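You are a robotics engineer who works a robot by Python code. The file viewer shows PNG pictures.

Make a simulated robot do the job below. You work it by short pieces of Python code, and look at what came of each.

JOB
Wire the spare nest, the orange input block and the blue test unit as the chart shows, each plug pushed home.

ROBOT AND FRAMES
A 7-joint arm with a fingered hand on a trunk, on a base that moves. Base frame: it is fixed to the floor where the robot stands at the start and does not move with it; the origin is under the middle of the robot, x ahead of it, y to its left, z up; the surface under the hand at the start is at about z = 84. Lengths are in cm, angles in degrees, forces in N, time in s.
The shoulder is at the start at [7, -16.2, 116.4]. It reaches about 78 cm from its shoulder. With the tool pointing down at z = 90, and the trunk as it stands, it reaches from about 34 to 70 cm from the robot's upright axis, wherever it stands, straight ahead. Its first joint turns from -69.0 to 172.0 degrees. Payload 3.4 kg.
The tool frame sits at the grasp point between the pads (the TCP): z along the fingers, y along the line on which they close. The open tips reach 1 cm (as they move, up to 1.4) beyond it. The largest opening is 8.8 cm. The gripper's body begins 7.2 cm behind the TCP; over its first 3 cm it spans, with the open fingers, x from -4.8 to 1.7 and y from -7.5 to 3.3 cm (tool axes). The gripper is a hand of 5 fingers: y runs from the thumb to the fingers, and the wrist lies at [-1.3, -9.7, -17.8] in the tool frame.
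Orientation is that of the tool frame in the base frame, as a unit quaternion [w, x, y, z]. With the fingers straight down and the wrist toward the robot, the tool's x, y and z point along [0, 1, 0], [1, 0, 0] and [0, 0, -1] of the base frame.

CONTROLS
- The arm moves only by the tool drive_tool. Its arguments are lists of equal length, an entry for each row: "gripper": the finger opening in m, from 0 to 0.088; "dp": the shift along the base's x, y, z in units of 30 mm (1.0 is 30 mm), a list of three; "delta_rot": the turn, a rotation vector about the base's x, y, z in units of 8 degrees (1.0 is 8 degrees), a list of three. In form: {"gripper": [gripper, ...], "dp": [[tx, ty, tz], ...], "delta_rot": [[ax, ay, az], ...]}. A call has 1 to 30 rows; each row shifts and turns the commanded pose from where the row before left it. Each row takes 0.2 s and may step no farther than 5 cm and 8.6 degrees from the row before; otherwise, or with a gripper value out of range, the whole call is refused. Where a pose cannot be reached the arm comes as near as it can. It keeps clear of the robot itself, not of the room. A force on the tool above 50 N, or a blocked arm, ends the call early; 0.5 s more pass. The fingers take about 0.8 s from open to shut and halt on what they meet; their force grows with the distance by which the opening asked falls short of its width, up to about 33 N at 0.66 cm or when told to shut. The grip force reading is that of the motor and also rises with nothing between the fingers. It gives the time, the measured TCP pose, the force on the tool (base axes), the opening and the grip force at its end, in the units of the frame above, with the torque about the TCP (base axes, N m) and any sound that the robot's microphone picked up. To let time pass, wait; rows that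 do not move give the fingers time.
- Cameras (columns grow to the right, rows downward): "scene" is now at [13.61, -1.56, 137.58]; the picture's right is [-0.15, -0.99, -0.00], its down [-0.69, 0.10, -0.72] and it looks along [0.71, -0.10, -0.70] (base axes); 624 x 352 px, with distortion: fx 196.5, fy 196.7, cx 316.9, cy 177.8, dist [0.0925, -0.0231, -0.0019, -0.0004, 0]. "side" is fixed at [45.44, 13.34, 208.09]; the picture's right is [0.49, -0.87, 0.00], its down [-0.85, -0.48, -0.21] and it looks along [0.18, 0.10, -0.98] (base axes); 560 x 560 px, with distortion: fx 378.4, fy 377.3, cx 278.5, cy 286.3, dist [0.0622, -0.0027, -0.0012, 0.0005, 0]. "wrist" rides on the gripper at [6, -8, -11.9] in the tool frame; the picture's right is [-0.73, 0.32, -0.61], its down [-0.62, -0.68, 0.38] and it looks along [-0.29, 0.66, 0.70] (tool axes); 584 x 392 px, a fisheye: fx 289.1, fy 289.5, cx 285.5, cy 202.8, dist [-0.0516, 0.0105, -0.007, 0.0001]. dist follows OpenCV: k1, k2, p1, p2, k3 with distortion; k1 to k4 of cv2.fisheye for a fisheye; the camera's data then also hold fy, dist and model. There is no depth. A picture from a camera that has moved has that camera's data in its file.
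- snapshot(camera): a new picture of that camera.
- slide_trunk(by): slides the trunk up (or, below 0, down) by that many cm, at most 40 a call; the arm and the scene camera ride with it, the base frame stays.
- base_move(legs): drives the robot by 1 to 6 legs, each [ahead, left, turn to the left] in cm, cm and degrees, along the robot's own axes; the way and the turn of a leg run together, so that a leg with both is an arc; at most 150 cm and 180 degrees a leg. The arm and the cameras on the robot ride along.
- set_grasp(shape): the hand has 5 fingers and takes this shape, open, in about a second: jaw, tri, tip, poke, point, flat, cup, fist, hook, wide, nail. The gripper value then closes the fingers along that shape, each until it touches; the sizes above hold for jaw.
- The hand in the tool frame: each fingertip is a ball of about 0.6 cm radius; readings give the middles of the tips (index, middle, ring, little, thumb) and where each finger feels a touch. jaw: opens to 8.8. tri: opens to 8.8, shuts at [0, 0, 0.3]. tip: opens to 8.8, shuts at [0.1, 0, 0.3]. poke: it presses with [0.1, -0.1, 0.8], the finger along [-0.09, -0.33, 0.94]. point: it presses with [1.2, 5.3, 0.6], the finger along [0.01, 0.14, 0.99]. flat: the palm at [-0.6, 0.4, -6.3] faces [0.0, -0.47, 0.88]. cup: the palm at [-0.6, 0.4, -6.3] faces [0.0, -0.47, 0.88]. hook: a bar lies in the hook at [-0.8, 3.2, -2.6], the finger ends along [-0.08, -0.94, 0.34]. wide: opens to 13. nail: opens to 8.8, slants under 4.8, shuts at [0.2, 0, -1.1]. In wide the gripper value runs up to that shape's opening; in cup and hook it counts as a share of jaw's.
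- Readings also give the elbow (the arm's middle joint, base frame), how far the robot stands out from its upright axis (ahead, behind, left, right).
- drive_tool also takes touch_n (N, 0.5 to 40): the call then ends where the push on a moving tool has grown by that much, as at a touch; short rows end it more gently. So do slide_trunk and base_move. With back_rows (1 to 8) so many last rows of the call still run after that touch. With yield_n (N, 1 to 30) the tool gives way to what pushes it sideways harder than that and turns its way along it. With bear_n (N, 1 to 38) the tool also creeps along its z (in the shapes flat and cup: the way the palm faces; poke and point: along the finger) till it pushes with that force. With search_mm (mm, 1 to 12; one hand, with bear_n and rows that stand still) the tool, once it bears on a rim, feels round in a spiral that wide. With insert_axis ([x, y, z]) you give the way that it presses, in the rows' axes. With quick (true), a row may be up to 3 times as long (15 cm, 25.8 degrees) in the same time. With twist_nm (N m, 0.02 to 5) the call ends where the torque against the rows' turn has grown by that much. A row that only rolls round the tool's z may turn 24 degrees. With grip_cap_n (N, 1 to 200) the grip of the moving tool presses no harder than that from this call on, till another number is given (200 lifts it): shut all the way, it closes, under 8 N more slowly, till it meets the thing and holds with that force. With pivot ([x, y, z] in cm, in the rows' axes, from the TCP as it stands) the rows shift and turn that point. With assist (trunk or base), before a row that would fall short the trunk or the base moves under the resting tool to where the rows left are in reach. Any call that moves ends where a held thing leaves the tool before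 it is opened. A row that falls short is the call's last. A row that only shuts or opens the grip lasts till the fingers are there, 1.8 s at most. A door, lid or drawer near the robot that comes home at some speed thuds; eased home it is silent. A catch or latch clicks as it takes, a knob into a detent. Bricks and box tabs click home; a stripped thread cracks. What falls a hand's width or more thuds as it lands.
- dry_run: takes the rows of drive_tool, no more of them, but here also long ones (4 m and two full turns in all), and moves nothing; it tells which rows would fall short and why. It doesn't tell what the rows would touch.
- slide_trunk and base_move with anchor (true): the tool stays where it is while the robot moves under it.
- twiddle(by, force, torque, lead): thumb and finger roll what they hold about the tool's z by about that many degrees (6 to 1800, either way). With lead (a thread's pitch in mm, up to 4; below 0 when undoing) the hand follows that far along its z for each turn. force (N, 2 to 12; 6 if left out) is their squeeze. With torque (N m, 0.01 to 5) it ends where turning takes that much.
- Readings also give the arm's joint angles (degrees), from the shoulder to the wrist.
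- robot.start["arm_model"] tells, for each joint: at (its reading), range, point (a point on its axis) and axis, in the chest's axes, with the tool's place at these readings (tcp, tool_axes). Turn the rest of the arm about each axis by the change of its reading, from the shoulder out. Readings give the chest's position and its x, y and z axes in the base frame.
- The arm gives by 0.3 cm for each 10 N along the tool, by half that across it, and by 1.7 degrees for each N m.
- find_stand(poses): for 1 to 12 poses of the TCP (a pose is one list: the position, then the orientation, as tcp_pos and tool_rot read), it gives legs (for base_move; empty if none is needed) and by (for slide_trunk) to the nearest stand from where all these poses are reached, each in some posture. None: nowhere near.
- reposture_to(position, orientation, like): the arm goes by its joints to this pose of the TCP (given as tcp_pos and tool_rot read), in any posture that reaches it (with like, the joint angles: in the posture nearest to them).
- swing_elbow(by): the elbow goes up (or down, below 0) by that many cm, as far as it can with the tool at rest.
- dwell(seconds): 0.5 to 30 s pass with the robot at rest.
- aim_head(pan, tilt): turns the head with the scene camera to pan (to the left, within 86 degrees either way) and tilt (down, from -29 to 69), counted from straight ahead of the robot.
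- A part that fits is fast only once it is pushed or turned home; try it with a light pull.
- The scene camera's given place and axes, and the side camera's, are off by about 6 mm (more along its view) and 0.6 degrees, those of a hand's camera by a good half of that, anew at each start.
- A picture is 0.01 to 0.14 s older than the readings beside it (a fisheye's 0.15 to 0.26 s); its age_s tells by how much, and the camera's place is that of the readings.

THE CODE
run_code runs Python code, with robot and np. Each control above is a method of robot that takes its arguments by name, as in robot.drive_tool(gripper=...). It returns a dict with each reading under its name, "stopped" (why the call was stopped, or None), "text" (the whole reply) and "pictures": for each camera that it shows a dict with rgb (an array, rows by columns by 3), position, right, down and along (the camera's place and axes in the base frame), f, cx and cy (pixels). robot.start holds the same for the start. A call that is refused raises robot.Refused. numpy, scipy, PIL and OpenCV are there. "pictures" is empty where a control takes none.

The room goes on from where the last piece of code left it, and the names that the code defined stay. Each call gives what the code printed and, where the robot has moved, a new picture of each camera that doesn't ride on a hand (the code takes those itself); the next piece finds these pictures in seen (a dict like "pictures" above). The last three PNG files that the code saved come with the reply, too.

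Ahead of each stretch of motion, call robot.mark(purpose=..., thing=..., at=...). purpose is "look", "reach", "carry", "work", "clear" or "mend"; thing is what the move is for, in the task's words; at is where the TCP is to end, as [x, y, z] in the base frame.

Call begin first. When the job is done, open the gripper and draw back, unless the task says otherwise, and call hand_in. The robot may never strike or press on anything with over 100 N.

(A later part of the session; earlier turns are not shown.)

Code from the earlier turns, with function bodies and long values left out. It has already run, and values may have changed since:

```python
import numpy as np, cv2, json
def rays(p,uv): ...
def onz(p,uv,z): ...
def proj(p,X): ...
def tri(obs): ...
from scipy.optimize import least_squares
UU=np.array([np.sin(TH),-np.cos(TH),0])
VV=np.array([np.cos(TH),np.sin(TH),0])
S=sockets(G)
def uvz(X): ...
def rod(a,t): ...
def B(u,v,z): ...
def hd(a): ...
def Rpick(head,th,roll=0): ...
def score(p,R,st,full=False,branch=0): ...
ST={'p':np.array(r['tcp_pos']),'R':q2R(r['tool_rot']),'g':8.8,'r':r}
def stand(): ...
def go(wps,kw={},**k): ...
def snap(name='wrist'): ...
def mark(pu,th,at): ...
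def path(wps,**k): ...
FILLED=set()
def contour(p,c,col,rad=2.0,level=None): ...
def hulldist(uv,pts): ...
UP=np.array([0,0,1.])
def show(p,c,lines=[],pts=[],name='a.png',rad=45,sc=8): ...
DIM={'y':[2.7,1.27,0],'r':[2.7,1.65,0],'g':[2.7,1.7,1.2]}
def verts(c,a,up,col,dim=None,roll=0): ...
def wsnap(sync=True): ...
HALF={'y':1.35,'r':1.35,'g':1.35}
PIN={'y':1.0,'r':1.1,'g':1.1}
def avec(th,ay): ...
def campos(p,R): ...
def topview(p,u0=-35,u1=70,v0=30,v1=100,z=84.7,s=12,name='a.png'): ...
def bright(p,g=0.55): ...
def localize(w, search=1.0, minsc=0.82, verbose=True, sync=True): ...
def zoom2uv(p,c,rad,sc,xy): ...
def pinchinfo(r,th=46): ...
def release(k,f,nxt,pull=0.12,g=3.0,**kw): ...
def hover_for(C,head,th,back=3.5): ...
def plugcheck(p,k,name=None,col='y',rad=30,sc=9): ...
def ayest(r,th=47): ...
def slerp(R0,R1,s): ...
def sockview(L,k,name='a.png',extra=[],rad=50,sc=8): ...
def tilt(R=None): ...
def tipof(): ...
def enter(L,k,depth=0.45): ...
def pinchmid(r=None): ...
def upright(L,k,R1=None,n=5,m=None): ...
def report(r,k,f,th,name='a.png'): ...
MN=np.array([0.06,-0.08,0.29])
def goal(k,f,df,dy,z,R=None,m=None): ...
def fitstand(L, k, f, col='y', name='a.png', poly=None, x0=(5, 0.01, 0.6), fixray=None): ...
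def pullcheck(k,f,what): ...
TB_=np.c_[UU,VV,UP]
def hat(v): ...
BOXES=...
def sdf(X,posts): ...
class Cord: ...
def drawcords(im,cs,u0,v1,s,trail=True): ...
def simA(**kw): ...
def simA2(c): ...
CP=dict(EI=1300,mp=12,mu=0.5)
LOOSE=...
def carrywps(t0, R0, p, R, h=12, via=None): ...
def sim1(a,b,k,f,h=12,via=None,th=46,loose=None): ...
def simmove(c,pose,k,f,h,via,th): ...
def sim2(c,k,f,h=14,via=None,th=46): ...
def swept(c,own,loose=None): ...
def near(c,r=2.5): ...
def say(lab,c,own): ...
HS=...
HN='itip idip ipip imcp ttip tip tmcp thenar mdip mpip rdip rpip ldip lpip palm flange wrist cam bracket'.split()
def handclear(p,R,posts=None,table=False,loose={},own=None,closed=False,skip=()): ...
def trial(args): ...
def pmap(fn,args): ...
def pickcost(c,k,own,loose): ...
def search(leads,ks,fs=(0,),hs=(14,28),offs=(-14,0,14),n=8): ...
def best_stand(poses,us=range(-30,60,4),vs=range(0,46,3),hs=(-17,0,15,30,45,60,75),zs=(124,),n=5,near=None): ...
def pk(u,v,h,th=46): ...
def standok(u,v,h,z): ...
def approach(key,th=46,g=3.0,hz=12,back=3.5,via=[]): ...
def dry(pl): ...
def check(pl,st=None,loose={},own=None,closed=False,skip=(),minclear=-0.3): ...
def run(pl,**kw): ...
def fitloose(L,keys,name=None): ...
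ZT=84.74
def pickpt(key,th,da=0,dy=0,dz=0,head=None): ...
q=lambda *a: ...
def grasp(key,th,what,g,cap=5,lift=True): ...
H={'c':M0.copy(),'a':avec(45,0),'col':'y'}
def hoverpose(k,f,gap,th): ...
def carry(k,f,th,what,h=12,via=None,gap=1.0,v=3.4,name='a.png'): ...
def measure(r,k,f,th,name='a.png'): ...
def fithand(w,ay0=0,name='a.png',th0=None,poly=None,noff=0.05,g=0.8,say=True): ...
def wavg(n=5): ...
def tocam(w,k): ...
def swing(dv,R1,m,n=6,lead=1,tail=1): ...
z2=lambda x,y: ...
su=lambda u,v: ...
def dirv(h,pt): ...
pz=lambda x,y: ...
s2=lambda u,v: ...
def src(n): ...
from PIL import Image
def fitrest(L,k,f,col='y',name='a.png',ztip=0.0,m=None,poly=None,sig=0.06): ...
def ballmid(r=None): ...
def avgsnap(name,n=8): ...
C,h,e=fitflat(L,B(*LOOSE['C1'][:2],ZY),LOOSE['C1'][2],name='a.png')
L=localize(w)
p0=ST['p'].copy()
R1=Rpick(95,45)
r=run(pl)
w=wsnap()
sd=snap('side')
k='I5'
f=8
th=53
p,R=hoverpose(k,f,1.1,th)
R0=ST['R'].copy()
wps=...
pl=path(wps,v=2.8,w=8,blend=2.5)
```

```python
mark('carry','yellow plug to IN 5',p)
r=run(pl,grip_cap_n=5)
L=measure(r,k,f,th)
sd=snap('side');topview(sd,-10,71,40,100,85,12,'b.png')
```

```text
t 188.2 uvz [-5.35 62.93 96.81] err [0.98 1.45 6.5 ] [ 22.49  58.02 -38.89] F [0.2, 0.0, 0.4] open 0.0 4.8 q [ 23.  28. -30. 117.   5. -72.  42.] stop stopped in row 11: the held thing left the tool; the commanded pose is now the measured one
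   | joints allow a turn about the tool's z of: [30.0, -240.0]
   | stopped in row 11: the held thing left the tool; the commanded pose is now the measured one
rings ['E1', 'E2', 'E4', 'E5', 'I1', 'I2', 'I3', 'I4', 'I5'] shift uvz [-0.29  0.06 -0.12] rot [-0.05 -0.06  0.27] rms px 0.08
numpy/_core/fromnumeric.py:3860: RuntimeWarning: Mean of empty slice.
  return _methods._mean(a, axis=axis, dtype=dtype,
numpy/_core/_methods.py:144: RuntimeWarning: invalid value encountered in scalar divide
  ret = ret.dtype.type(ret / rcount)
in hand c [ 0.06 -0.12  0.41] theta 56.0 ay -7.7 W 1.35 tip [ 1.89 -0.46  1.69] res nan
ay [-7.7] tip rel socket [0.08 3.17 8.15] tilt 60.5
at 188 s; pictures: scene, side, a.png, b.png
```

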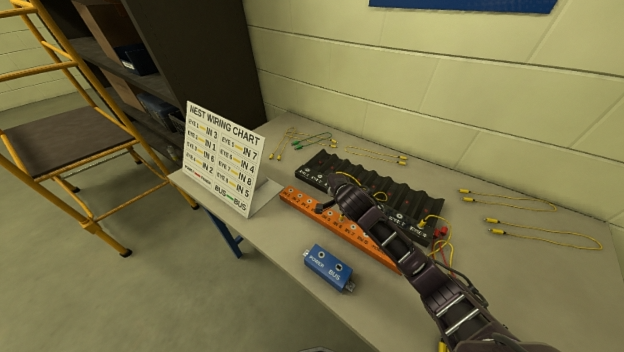

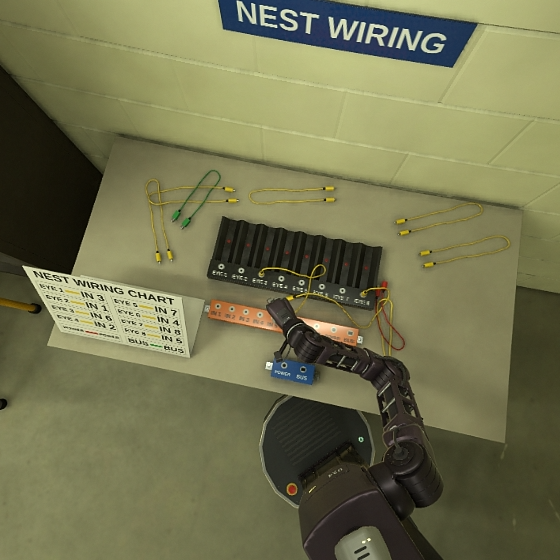

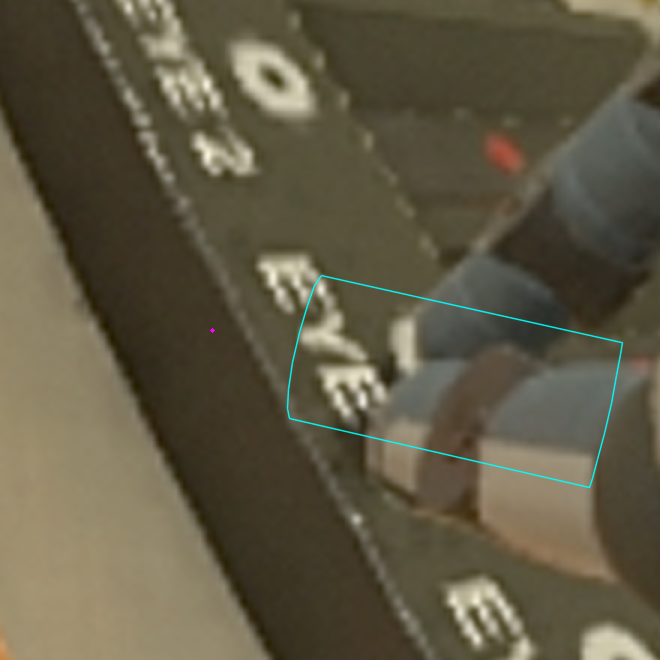

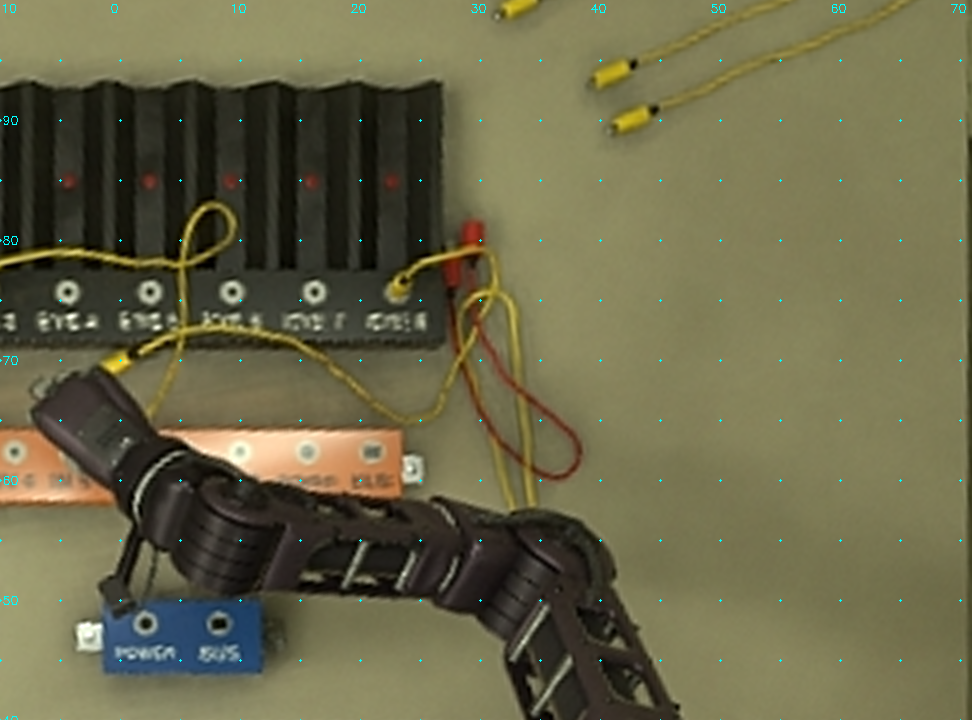

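```python
w=wavg(3);L=localize(w)
Image.fromarray(bright(L,0.8)['rgb']).resize((1168,784),Image.LANCZOS).save('a.png')
sd=avgsnap('side',6);sc_=avgsnap('scene',6)
Image.fromarray(sd['rgb'][262:372,255:425]).resize((170*7,110*7),Image.BICUBIC).save('b.png')
Image.fromarray(sc_['rgb'][150:352,280:520]).resize((240*5,202*5),Image.BICUBIC).save('c.png')
```

```text
rings ['E1', 'E2', 'E4', 'E5', 'I1', 'I2', 'I3', 'I4', 'I5'] shift uvz [-0.29  0.06 -0.12] rot [-0.05 -0.06  0.27] rms px 0.08
at 188 s; pictures: a.png, b.png, c.png
```

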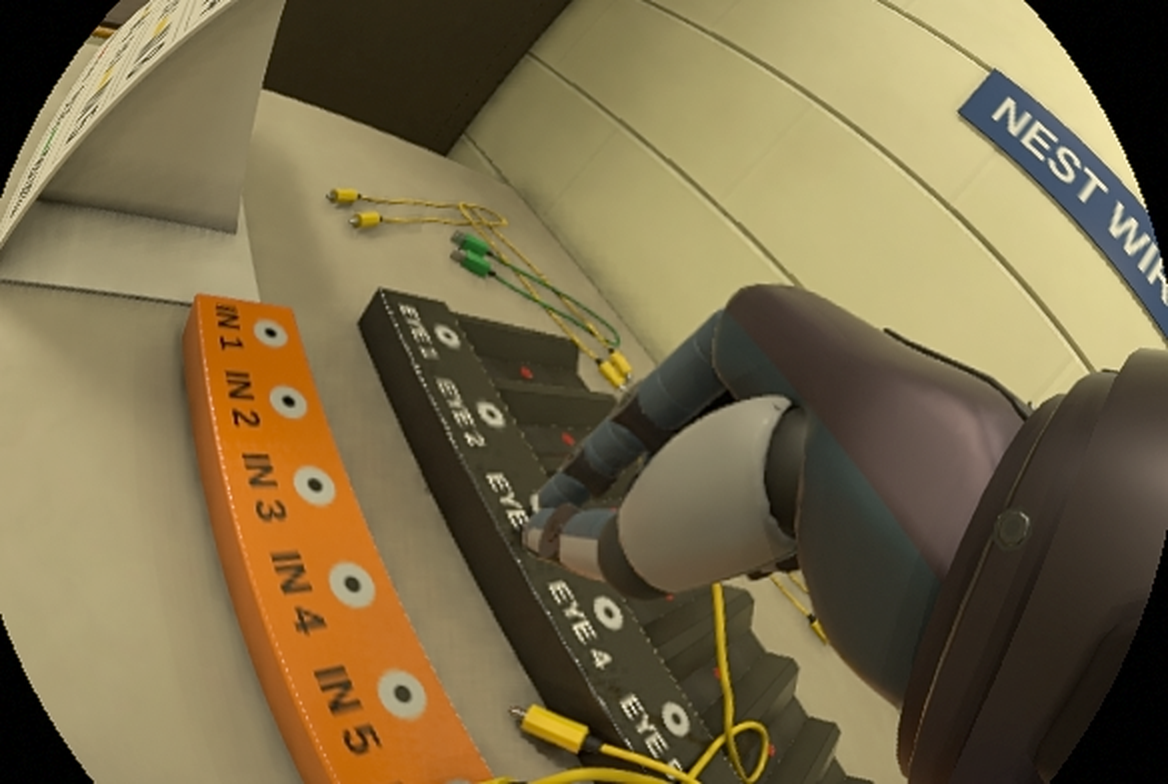

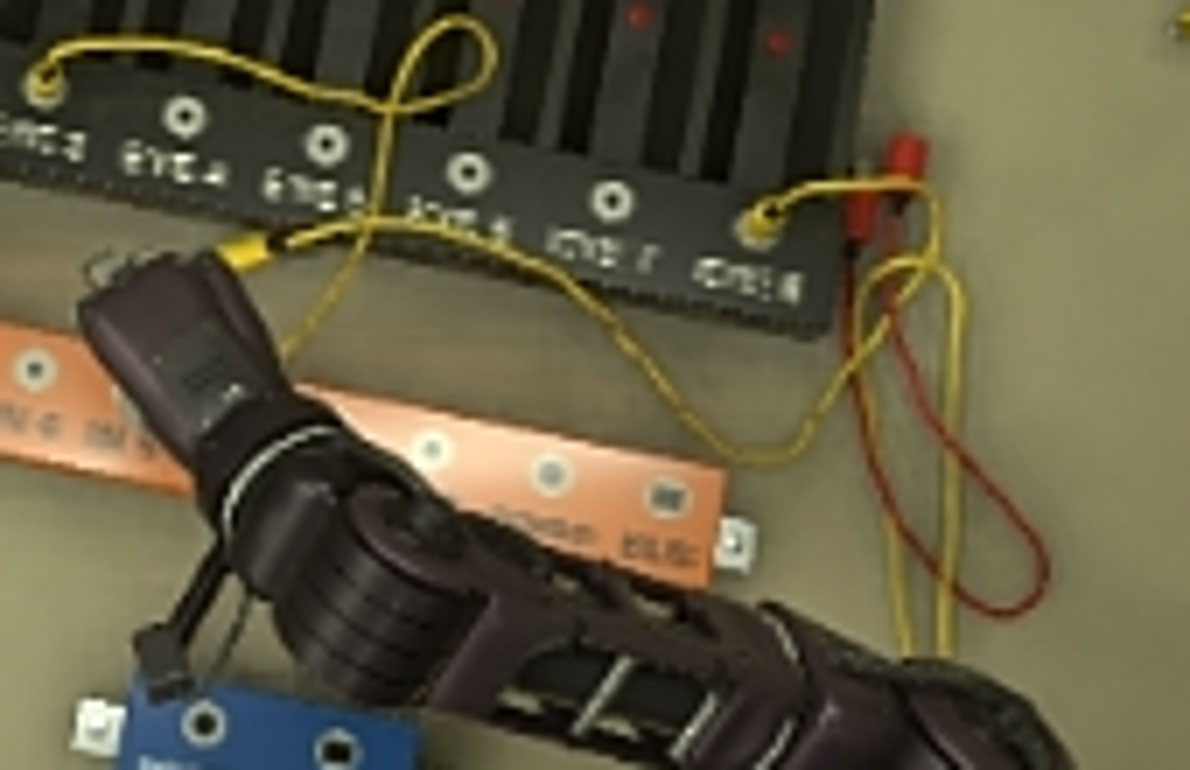

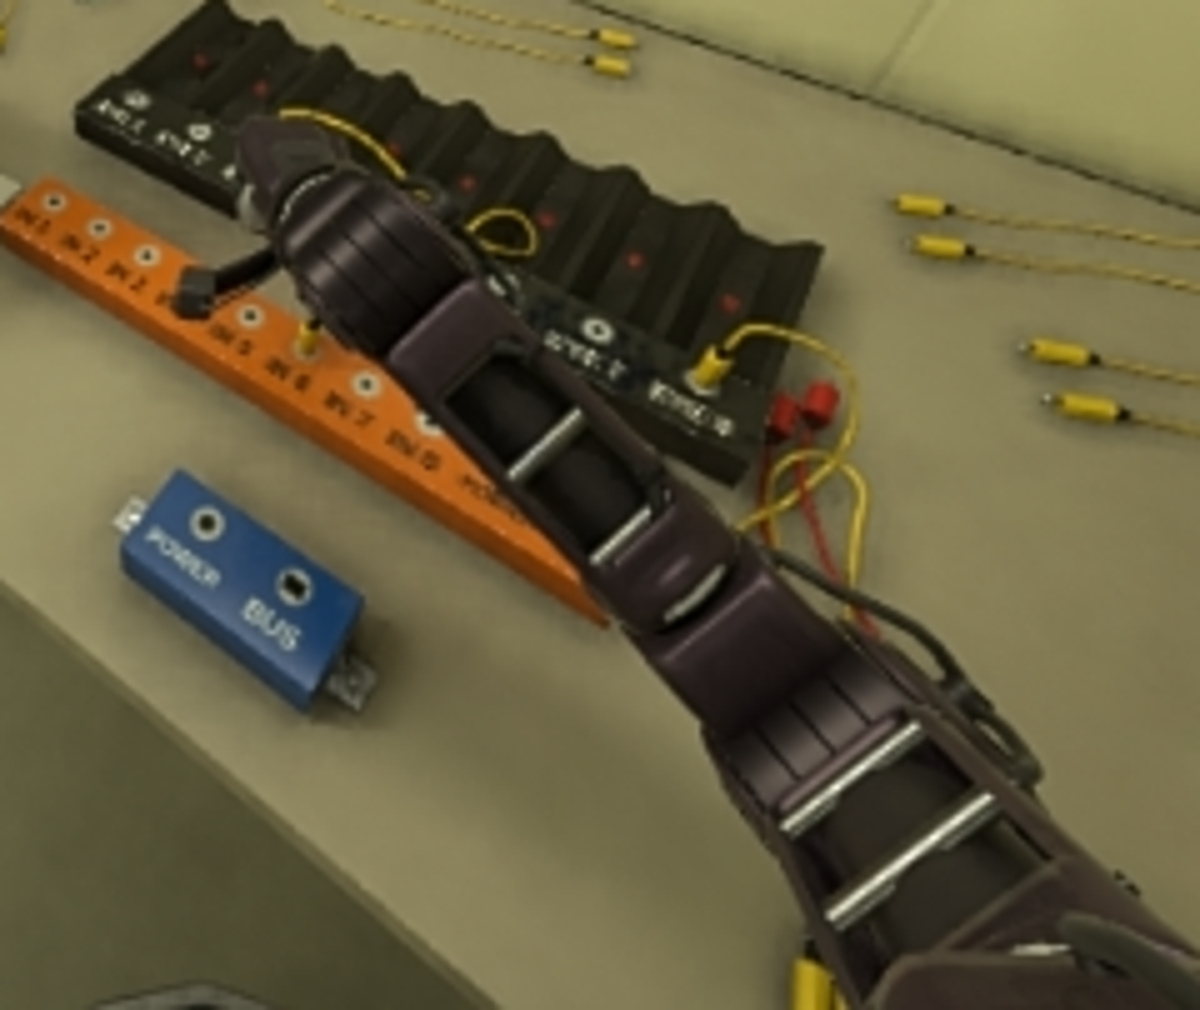

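```python
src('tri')
def sdp(x,y): return np.array([255+(x+.5)/7-.5,262+(y+.5)/7-.5])
def wp(x,y): return np.array([(x+.5)/2-.5,(y+.5)/2-.5])
for nm,a_,b_ in [('rear',(584,741),(268,245)),('relief end',(603,749),(287,239)),('cross',(700,781),(371,222))]:
    X=tri([(L,wp(*a_)),(sd,sdp(*b_))]) if False else None
    o1,d1=L['position'],rays(L,wp(*a_))[0];o2,d2=sd['position'],rays(sd,sdp(*b_))[0]
    t=np.linalg.lstsq(np.c_[d1,-d2],o2-o1,rcond=None)[0];print(nm,uvz(o1+d1*t[0]),uvz(o2+d2*t[1]))
Image.fromarray(bright(L,0.8)['rgb'][330:392,235:345]).resize((110*10,62*10),Image.BICUBIC).save('a.png')
```

```text
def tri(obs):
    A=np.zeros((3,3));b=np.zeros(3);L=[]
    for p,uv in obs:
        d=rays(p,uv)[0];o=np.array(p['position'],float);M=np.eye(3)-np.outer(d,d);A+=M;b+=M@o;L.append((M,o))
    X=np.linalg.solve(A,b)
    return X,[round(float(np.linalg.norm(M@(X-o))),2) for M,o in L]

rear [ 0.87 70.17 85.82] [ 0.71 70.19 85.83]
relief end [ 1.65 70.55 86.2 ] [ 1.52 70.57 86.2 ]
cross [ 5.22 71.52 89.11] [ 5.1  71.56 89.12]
at 188 s; pictures: a.png
```

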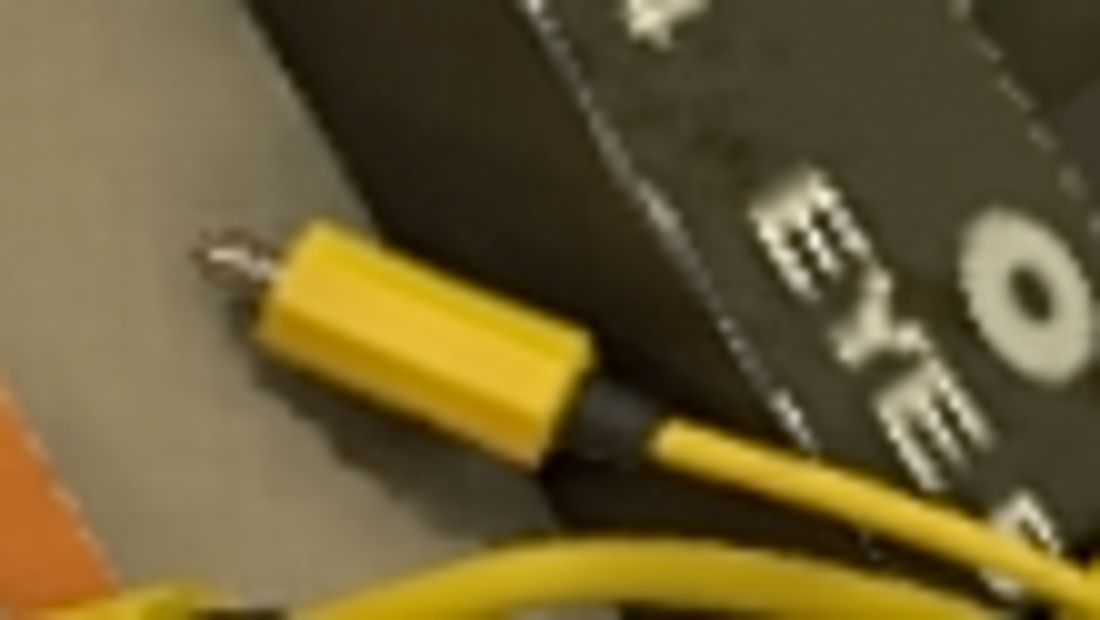

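```python
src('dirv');print(BOXES,CP)
def fit3(L,c0,h0,p0,col='y',extra=None,name='a.png',excl=None,rad=45,sc=7,nose=84.0):
    ct=contour(bright(L,0.85),c0,col)
    if excl is not None: ct=ct[excl(ct)]
    def V3(x): return verts(x[:3],dirv(x[3],x[4]),UP,col,[DIM[col][0],x[5],DIM[col][2]])
    def res(x):
        e=hulldist(proj(L,V3(x)),ct)[0]/0.5;e=np.sign(e)*np.sqrt(2.25*np.log1p(e*e/2.25))*0.5;a=dirv(x[3],x[4])
        o=[(x[5]-DIM[col][1]-0.03)/0.04]
        if nose is not None: o.append((min(V3(x)[:,2].min(),(x[:3]+a*(HALF[col]+PIN[col]-0.25))[2]-0.25)-nose)/0.04)
        return np.r_[e,o,extra(x[:3],a) if extra else []]
    s=least_squares(res,np.r_[c0,h0,p0,DIM[col][1]],jac='3-point',x_scale=[1,1,1,20,20,1]);x=s.x;a=dirv(x[3],x[4])
    print('centre',uvz(x[:3]),'head %.1f pitch %.1f W %.2f cost %.1f'%(*x[3:],s.cost))
    if name: show(bright(L,0.8),x[:3],[hulldist(proj(L,V3(x)),ct)[1]],[ct,proj(L,[x[:3]+a*(HALF[col]+PIN[col]),x[:3]-a*2.35])],name,rad=rad,sc=sc)
    return x[:3],a,x
c0=B(-0.3,69.7,85.25)
Cn,an,x=fit3(L,c0,115,-25,extra=lambda c,a:(c-a*1.35-B(0.8,70.18,85.82))/0.15)
print('rear',uvz(Cn-an*1.35),'tip',uvz(Cn+an*2.27))
# wall foot and top edge
def wz(x,y): return np.array([235+(x+.5)/10-.5,330+(y+.5)/10-.5])
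for q in [(245,0),(370,215),(545,490)]: print('foot',uvz(onz(L,wz(*q),84.0)[0]))
for q in [(530,0),(660,215),(790,410)]: print('top',uvz(onz(L,wz(*q),87.1)[0]))
```

```text
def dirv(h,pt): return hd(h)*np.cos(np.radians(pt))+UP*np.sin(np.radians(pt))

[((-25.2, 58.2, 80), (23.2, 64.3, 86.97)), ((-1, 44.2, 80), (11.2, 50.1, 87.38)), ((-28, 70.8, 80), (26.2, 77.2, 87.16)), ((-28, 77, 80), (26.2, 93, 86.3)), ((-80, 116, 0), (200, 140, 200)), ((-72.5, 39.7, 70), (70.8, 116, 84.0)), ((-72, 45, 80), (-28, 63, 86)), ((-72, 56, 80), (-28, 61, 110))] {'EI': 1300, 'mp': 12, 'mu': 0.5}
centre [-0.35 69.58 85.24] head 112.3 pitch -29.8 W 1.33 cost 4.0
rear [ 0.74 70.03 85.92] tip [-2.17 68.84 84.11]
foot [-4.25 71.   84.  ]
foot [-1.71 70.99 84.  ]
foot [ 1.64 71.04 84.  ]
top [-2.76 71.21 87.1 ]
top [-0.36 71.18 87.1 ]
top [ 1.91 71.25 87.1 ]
at 188 s; pictures: a.png
```

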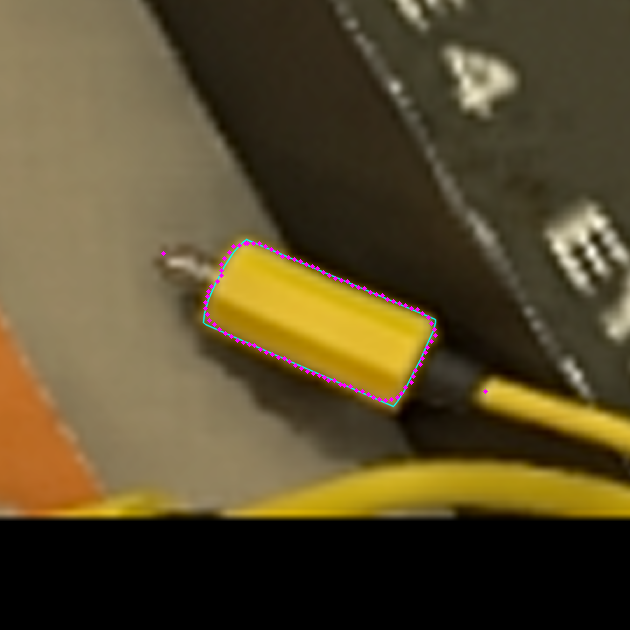

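```python
BOXES[2]=((-28,71.0,80),(26.2,77.2,87.16))
def Rgen(a,th,roll=0):
    up=UP-a*(a@UP);up/=np.linalg.norm(up);c,s=np.cos(np.radians(th)),np.sin(np.radians(abs(th)));sg=np.sign(th)
    z=a*c-up*s;x=sg*(a*s+up*c);return rod(a,np.radians(roll))@np.c_[x,np.cross(z,x),z]
def spheres(p,R,g):
    Hs=HS.copy();s=(g/2+0.5)/2.15;Hs[[0,4],1]*=s;Hs[[1,5],1]+=np.sign(Hs[[1,5],1])*(g/2+0.5-2.15)*0.7
    return (p+Hs[:,:3]@R.T)@TB_,Hs[:,3]
def clearlist(p,R,g,n=5):
    X,rr=spheres(p,R,g);out=[]
    for j,(d,_) in enumerate(sdf(X,[uvz(S[q]) for q in FILLED])):
        d=d-rr+(0.25 if j>=len(BOXES) else 0)
        out+=[(round(float(d[i]),2),HN[i],j) for i in range(len(d))]
    return sorted(out)[:n]
st=stand()
for roll in (-15,-22,-28):
  for th_ in (38,45):
    R=Rgen(dirv(114,-28),th_,roll);p=Cn-hd(24)*0.6-R@MN;X,rr=spheres(p,R,2.1)
    print(roll,th_,'idx',X[0].round(2),'thb',X[4].round(2),[np.round(x,0) for x in score(p,R,st,True)[:2]],clearlist(p,R,2.1))
print(dict(zip(HN,X.round(1).tolist())))
```

```text
-15 38 idx [-0.92 70.4  85.6 ] thb [ 0.7  67.84 84.92] [np.float64(24.0), array([ 29.,  50., -53.,  95.,  12., -35.,  80.])] [(-0.65, 'idip', 2), (-0.1, 'itip', 2), (-0.04, 'rdip', 2), (0.22, 'ttip', 5), (0.27, 'ldip', 2)]
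-15 45 idx [-0.92 70.4  85.6 ] thb [ 0.7  67.84 84.93] [np.float64(24.0), array([ 31.,  48., -55.,  97.,  10., -44.,  79.])] [(-0.61, 'idip', 2), (-0.1, 'itip', 2), (0.23, 'ttip', 5), (0.44, 'rdip', 2), (0.64, 'mdip', 2)]
-22 38 idx [-0.98 70.31 85.77] thb [ 0.75 67.93 84.77] [np.float64(24.0), array([ 26.,  50., -51.,  95.,   2., -29.,  83.])] [(-0.41, 'idip', 2), (-0.01, 'itip', 2), (0.01, 'rdip', 2), (0.07, 'ttip', 5), (0.29, 'ldip', 2)]
-22 45 idx [-0.98 70.31 85.77] thb [ 0.75 67.93 84.78] [np.float64(24.0), array([ 28.,  49., -54.,  98.,   0., -39.,  82.])] [(-0.32, 'idip', 2), (-0.01, 'itip', 2), (0.08, 'ttip', 5), (0.51, 'rdip', 2), (0.79, 'mdip', 2)]
-28 38 idx [-1.02 70.21 85.91] thb [ 0.78 68.02 84.65] [np.float64(24.0), array([ 23.,  50., -51.,  94.,  -8., -24.,  88.])] [(-0.15, 'idip', 2), (-0.05, 'ttip', 5), (0.06, 'rdip', 2), (0.09, 'itip', 2), (0.31, 'ldip', 2)]
-28 45 idx [-1.01 70.21 85.91] thb [ 0.78 68.01 84.66] [np.float64(24.0), array([ 25.,  49., -53.,  97.,  -9., -34.,  85.])] [(-0.04, 'idip', 2), (-0.04, 'ttip', 5), (0.09, 'itip', 2), (0.56, 'rdip', 2), (0.71, 'tmcp', 0)]
{'itip': [-1.0, 70.2, 85.9], 'idip': [-0.9, 70.5, 87.7], 'ipip': [-0.8, 70.6, 89.8], 'imcp': [0.7, 69.1, 92.0], 'ttip': [0.8, 68.0, 84.7], 'tip': [2.0, 66.9, 85.9], 'tmcp': [3.4, 65.9, 87.8], 'thenar': [4.7, 65.5, 90.4], 'mdip': [1.6, 69.6, 88.1], 'mpip': [0.8, 70.7, 89.1], 'rdip': [2.9, 70.2, 88.3], 'rpip': [2.1, 71.5, 89.0], 'ldip': [4.1, 70.7, 88.7], 'lpip': [3.6, 72.0, 89.2], 'palm': [5.2, 67.8, 92.3], 'flange': [9.4, 63.9, 93.8], 'wrist': [14.2, 60.0, 96.9], 'cam': [6.0, 56.3, 94.5], 'bracket': [7.2, 58.9, 94.7]}
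at 188 s; pictures: none, as the robot has not moved
```

```python
Rn=Rgen(dirv(114,-28),44,-22);tg=Cn-hd(24)*0.7-Rn@MN
hv=tg+[0,0,4.0];R0=ST['R'].copy()
pl=path([((ST['p']+hv)/2+[0,0,1.5],slerp(R0,Rn,0.6),2.1),(hv+[0,0,1.5],slerp(R0,Rn,0.97),2.1),(hv,Rn,2.1)],v=2.2,blend=1.5)
check(pl)
mark('mend','dropped yellow plug for IN 5',tg)
r=run(pl);L=localize(wavg(3))
Image.fromarray(bright(L,0.8)['rgb']).resize((1168,784),Image.LANCZOS).save('a.png')
V=proj(L,verts(Cn,an,UP,'y'));show(bright(L,0.7),Cn,[hulldist(V,np.zeros((1,2)))[1]],[],'b.png',rad=50,sc=7)
```

```text
n 7 min score 18.4 clear (2.1, 'itip/2') at row 6
t 190.3 uvz [ 0.4  68.74 89.64] err [-0.16 -0.4   0.12] [ 0.14  0.15 -0.2 ] F [-0.7, -0.2, -0.5] open 2.07 0.0 q [ 11.  35. -20. 106.  14. -49.  45.] stop None
   | joints allow a turn about the tool's z of: [50.0, -40.0]
rings ['E1', 'E2', 'E6', 'I1', 'I2', 'I3', 'I4', 'I5'] shift uvz [-0.27  0.09 -0.19] rot [-0.04 -0.    0.08] rms px 0.09
at 191 s; pictures: scene, side, a.png, b.png
```

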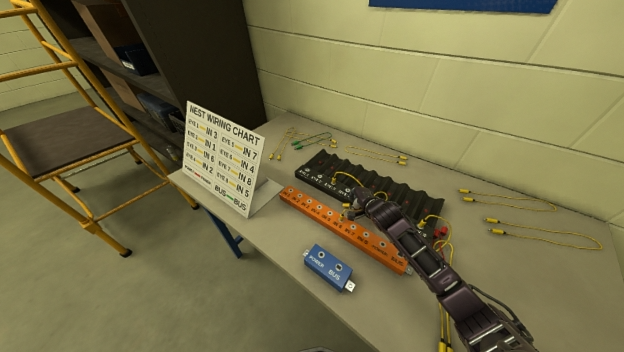

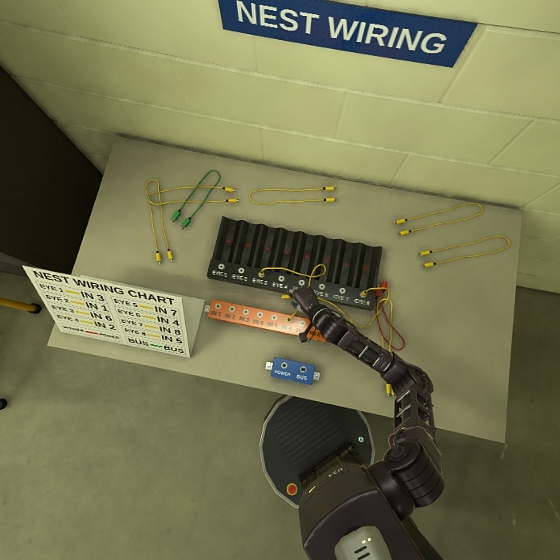

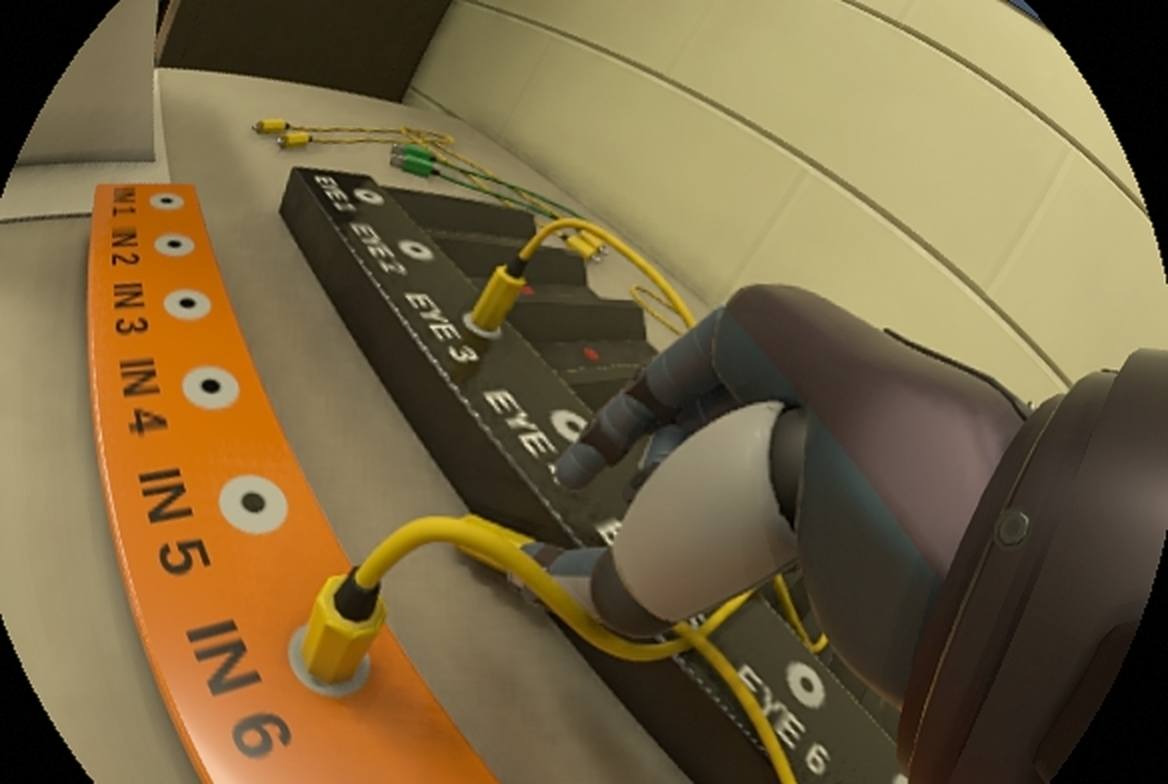

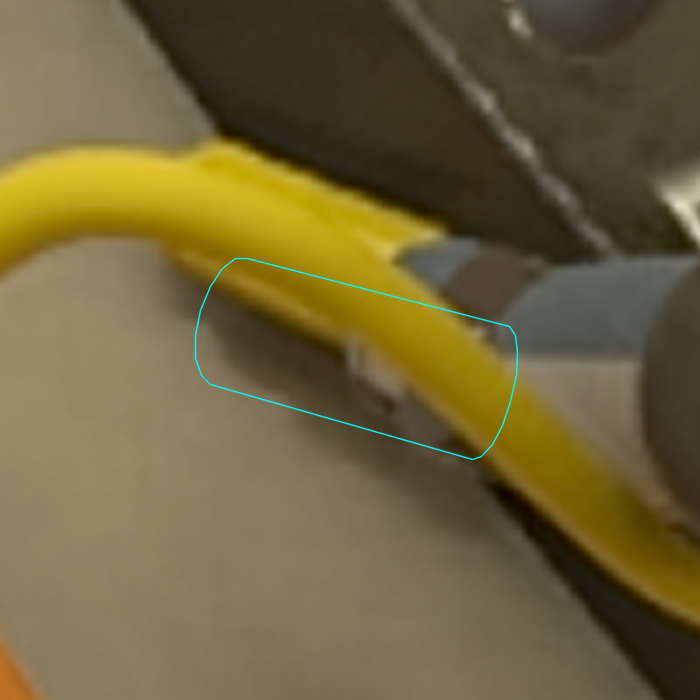

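```python
sd=avgsnap('side',8);sc_=avgsnap('scene',6)
V=proj(sd,verts(Cn,an,UP,'y'));show(sd,Cn,[hulldist(V,np.zeros((1,2)))[1]],[],'a.png',rad=22,sc=18)
V=proj(sc_,verts(Cn,an,UP,'y'));show(sc_,Cn,[hulldist(V,np.zeros((1,2)))[1]],[],'b.png',rad=22,sc=18)
L=localize(wavg(6));show(bright(L,0.8),Cn+B(-0.8,0.4,0),[],[],'c.png',rad=40,sc=11);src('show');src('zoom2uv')
```

```text
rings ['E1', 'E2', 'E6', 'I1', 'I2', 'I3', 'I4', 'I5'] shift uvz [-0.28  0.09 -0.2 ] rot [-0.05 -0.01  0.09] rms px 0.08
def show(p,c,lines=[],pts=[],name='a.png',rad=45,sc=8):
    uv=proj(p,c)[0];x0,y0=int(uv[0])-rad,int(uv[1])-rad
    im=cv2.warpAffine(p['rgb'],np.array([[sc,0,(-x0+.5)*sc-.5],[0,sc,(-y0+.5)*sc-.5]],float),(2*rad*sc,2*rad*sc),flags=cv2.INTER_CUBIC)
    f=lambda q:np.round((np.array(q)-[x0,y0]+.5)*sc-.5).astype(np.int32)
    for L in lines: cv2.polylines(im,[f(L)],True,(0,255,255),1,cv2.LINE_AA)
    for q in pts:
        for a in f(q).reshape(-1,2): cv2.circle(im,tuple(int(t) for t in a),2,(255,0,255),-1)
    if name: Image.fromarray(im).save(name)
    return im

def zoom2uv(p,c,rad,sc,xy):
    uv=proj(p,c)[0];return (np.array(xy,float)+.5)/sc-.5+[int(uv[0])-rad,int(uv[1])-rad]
at 191 s; pictures: a.png, b.png, c.png
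```

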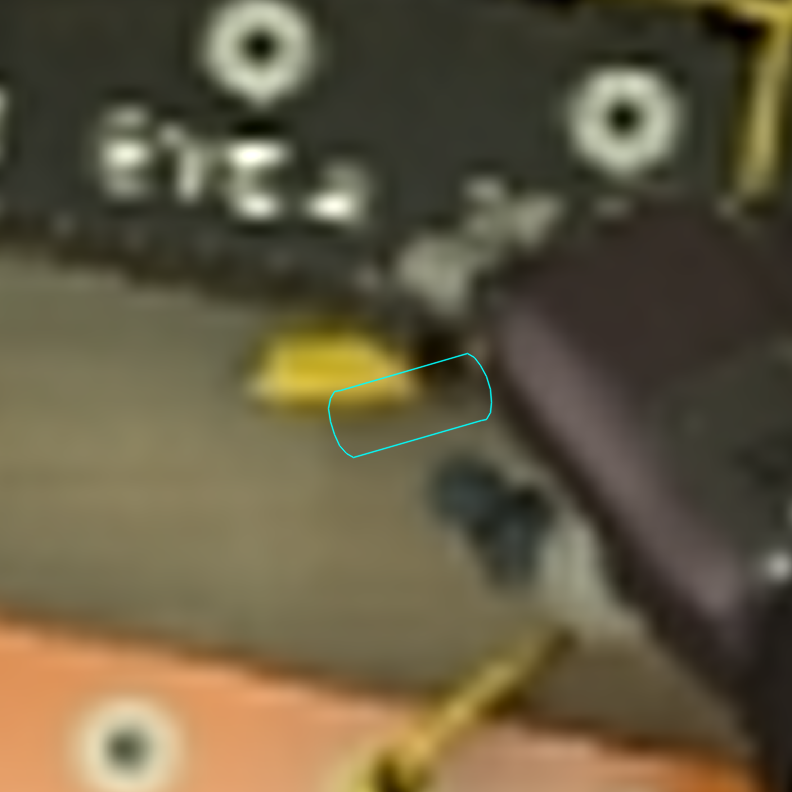

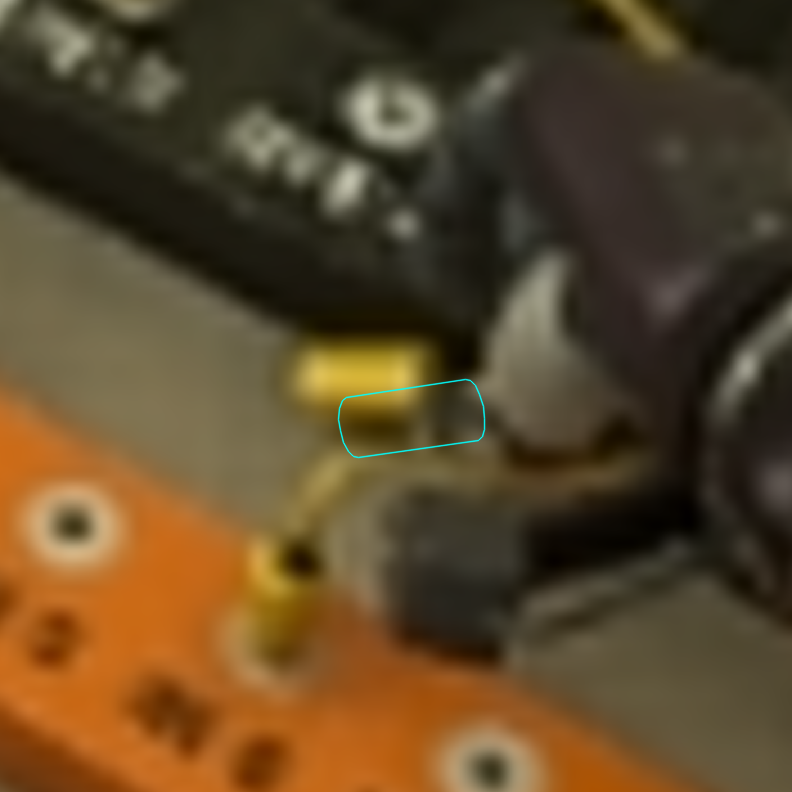

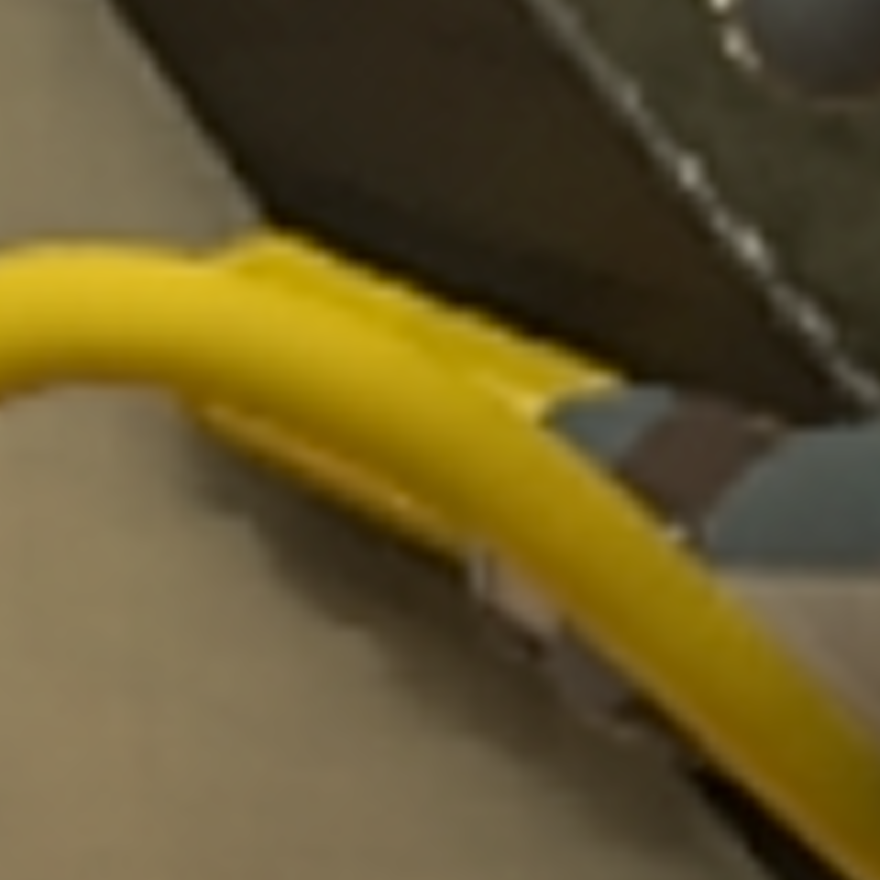

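```python
cw=Cn+B(-0.8,0.4,0)
pw=zoom2uv(L,cw,40,11,[(280,232),(350,262),(450,305),(550,347),(620,378),(230,256),(185,405),(210,428),(300,480),(380,520),(450,555)])
c1=B(-1.7,69.9,85.1)
cts=[contour(sd,c1,'y'),contour(sc_,c1,'y')]
def V3(x): return verts(x[:3],dirv(x[3],x[4]),UP,'y',[2.7,1.32,0])
def res(x):
    a=dirv(x[3],x[4]);o=[hulldist(proj(L,V3(x)),pw)[0]/0.4]
    for P_,ct in zip((sd,sc_),cts): o.append(hulldist(proj(P_,V3(x)),ct)[0]/0.6/np.sqrt(len(ct)/10))
    o.append([(min(V3(x)[:,2].min(),(x[:3]+a*2.02)[2]-0.25)-84)/0.05]);return np.concatenate(o)
s=least_squares(res,np.r_[c1,100,-22],jac='3-point',x_scale=[1,1,1,20,20],loss='soft_l1');x=s.x;C2_,a2=x[:3],dirv(x[3],x[4])
print(uvz(C2_),x[3:],s.cost,'rear',uvz(C2_-a2*1.35),'tip',uvz(C2_+a2*2.27))
ims=[show(P_,C2_,[hulldist(proj(P_,V3(x)),np.zeros((1,2)))[1]],[ct],None,rad=r_,sc=s_) for P_,ct,r_,s_ in ((bright(L,0.8),pw,40,5),(sd,cts[0],10,20),(sc_,cts[1],10,20))]
Image.fromarray(np.hstack(ims)).save('a.png')
```

```text
[-1.53 69.85 85.29] [ 93.18 -31.53] 19.02618250913147 rear [-0.38 69.91 86.  ] tip [-3.46 69.74 84.1 ]
at 191 s; pictures: a.png
```

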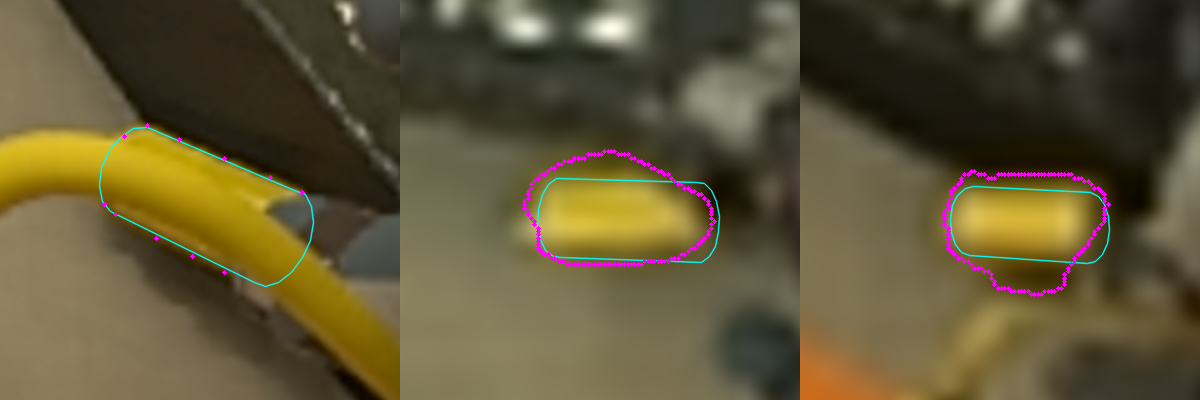

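```python
Rc_=Rgen(dirv(100,-30),58,-18);P=B(1.9,70.25,87.5);hv=P+[0,0,2.6]-Rc_@MN
print(uvz(Rc_[:,2]),uvz(Rc_[:,1]),clearlist(P-Rc_@MN,Rc_,1.2),score(P-Rc_@MN,Rc_,stand()))
pl=path([(hv,Rc_,2.1)],v=1.2,w=5);check(pl)
mark('mend','cord of the dropped yellow plug',P)
r=run(pl);L=localize(wavg(4));sd=avgsnap('side',6);sc_=avgsnap('scene',6)
Image.fromarray(bright(L,0.8)['rgb']).resize((1168,784),Image.LANCZOS).save('a.png')
Image.fromarray(np.hstack([show(P_,P,[],[proj(P_,P)],None,rad=25,sc=12) for P_ in (sd,sc_)])).save('b.png')
```

```text
[-0.1   0.25 -0.96] [-0.32  0.91  0.27] [(-0.05, 'itip', 2), (0.97, 'ttip', 2), (1.67, 'idip', 2), (2.56, 'ttip', 5), (2.75, 'tip', 2)] 9.503587210120031
n 6 min score 8.6 clear (2.2, 'itip/2') at row 0
t 192.7 uvz [ 2.13 70.31 90.55] err [ 0.09 -0.15  0.15] [-0.27  0.05 -0.15] F [0.6, 0.2, -0.3] open 2.07 0.1 q [ 18.  26. -23. 107.  -8. -79.  51.] stop None
   | joints allow a turn about the tool's z of: [30.0, -230.0]
rings ['E1', 'E2', 'E4', 'E5', 'E7', 'I4', 'I5'] shift uvz [-0.28  0.17 -0.1 ] rot [ 0.07 -0.03  0.05] rms px 0.14
at 193 s; pictures: scene, side, a.png, b.png
```

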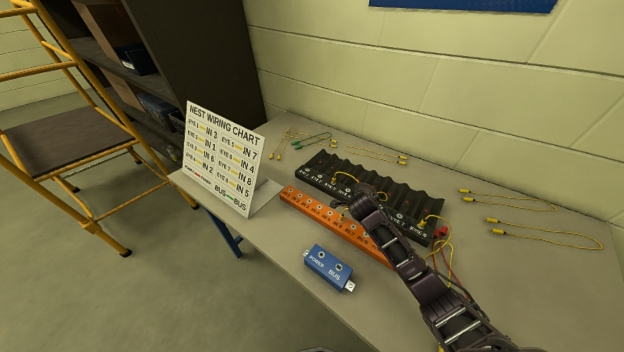

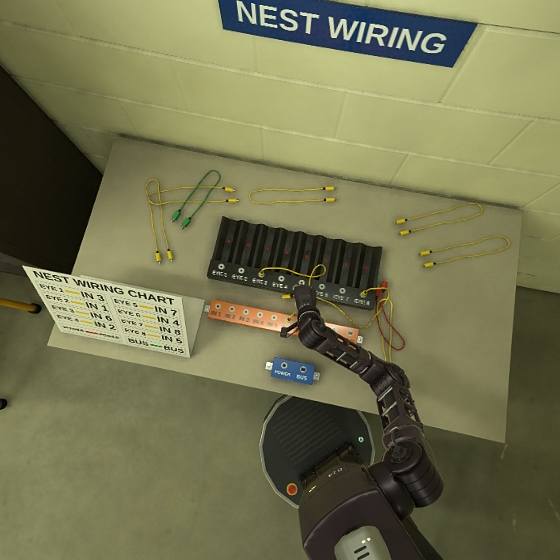

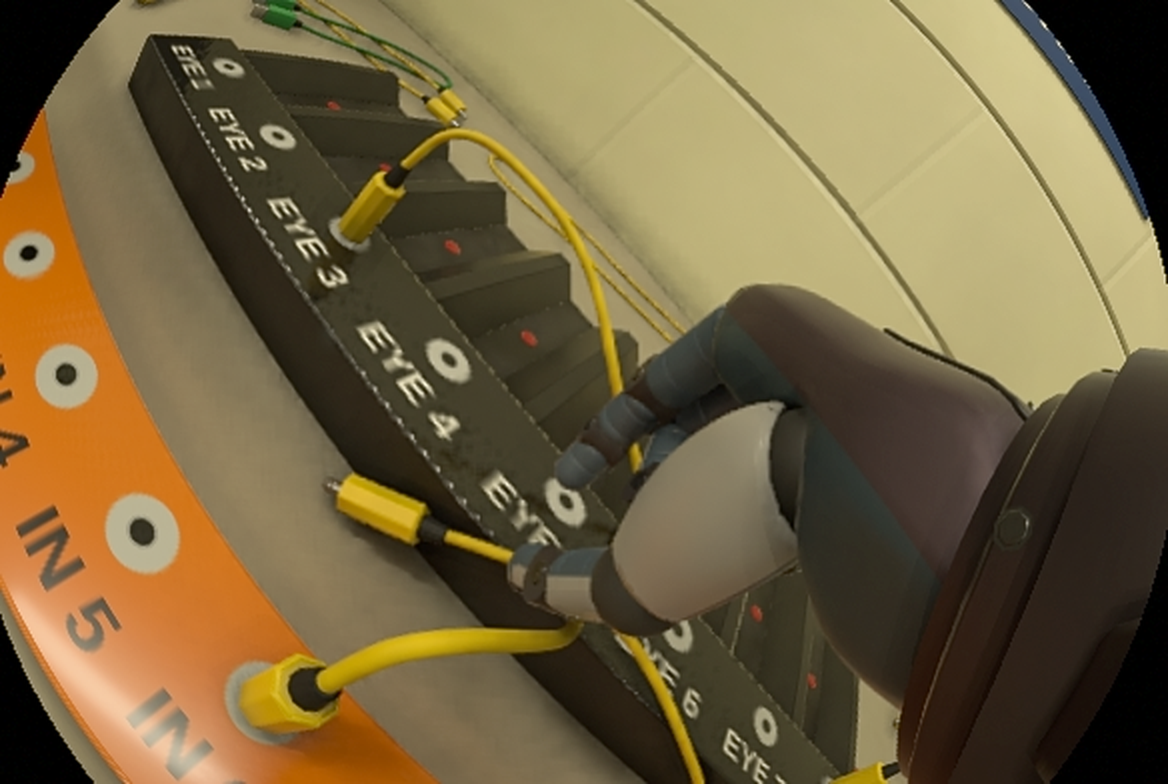

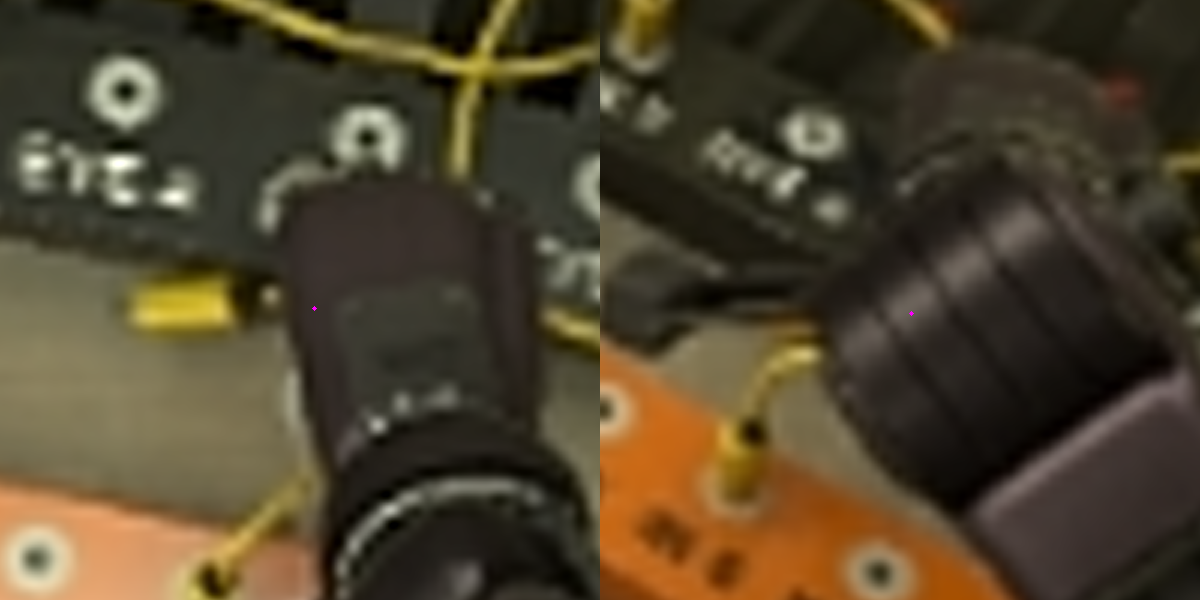

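```python
rs=zoom2uv(sd,P,25,12,[(180,305),(258,298)])
def lat(c,a):
    o=[]
    for uv,X in zip(rs,(c,c-a*2.35)): o+=list((proj(sd,X)[0]-uv)/0.5)
    return np.array(o)
Cn,an,x=fit3(L,B(-1.5,69.85,85.25),100,-28,extra=lat,rad=70,sc=6)
print('relief end',uvz(Cn-an*2.35))
for q in [(447,536),(480,547),(505,555),(630,642),(660,685)]:
    d=rays(L,wp(*q))[0];o=L['position']
    print(q,[uvz(o+d*(v-uvz(o)[1])/uvz(d)[1]).tolist() if False else np.round((o+d*(v-o@VV)/(d@VV))@TB_,2).tolist() for v in (70.2,70.6,71.0,71.4)])
```

```text
centre [-1.52 70.06 85.09] head 109.6 pitch -19.9 W 1.33 cost 7.7
relief end [ 0.57 70.81 85.89]
(447, 536) [[0.52, 70.2, 86.57], [0.54, 70.6, 86.13], [0.56, 71.0, 85.69], [0.58, 71.4, 85.25]]
(480, 547) [[1.37, 70.2, 87.37], [1.42, 70.6, 86.96], [1.47, 71.0, 86.54], [1.52, 71.4, 86.13]]
(505, 555) [[1.98, 70.2, 87.95], [2.05, 70.6, 87.55], [2.12, 71.0, 87.16], [2.19, 71.4, 86.76]]
(630, 642) [[6.19, 70.2, 89.3], [6.4, 70.6, 88.95], [6.61, 71.0, 88.6], [6.82, 71.4, 88.25]]
(660, 685) [[8.04, 70.2, 88.99], [8.32, 70.6, 88.63], [8.59, 71.0, 88.27], [8.87, 71.4, 87.91]]
at 193 s; pictures: a.png
```

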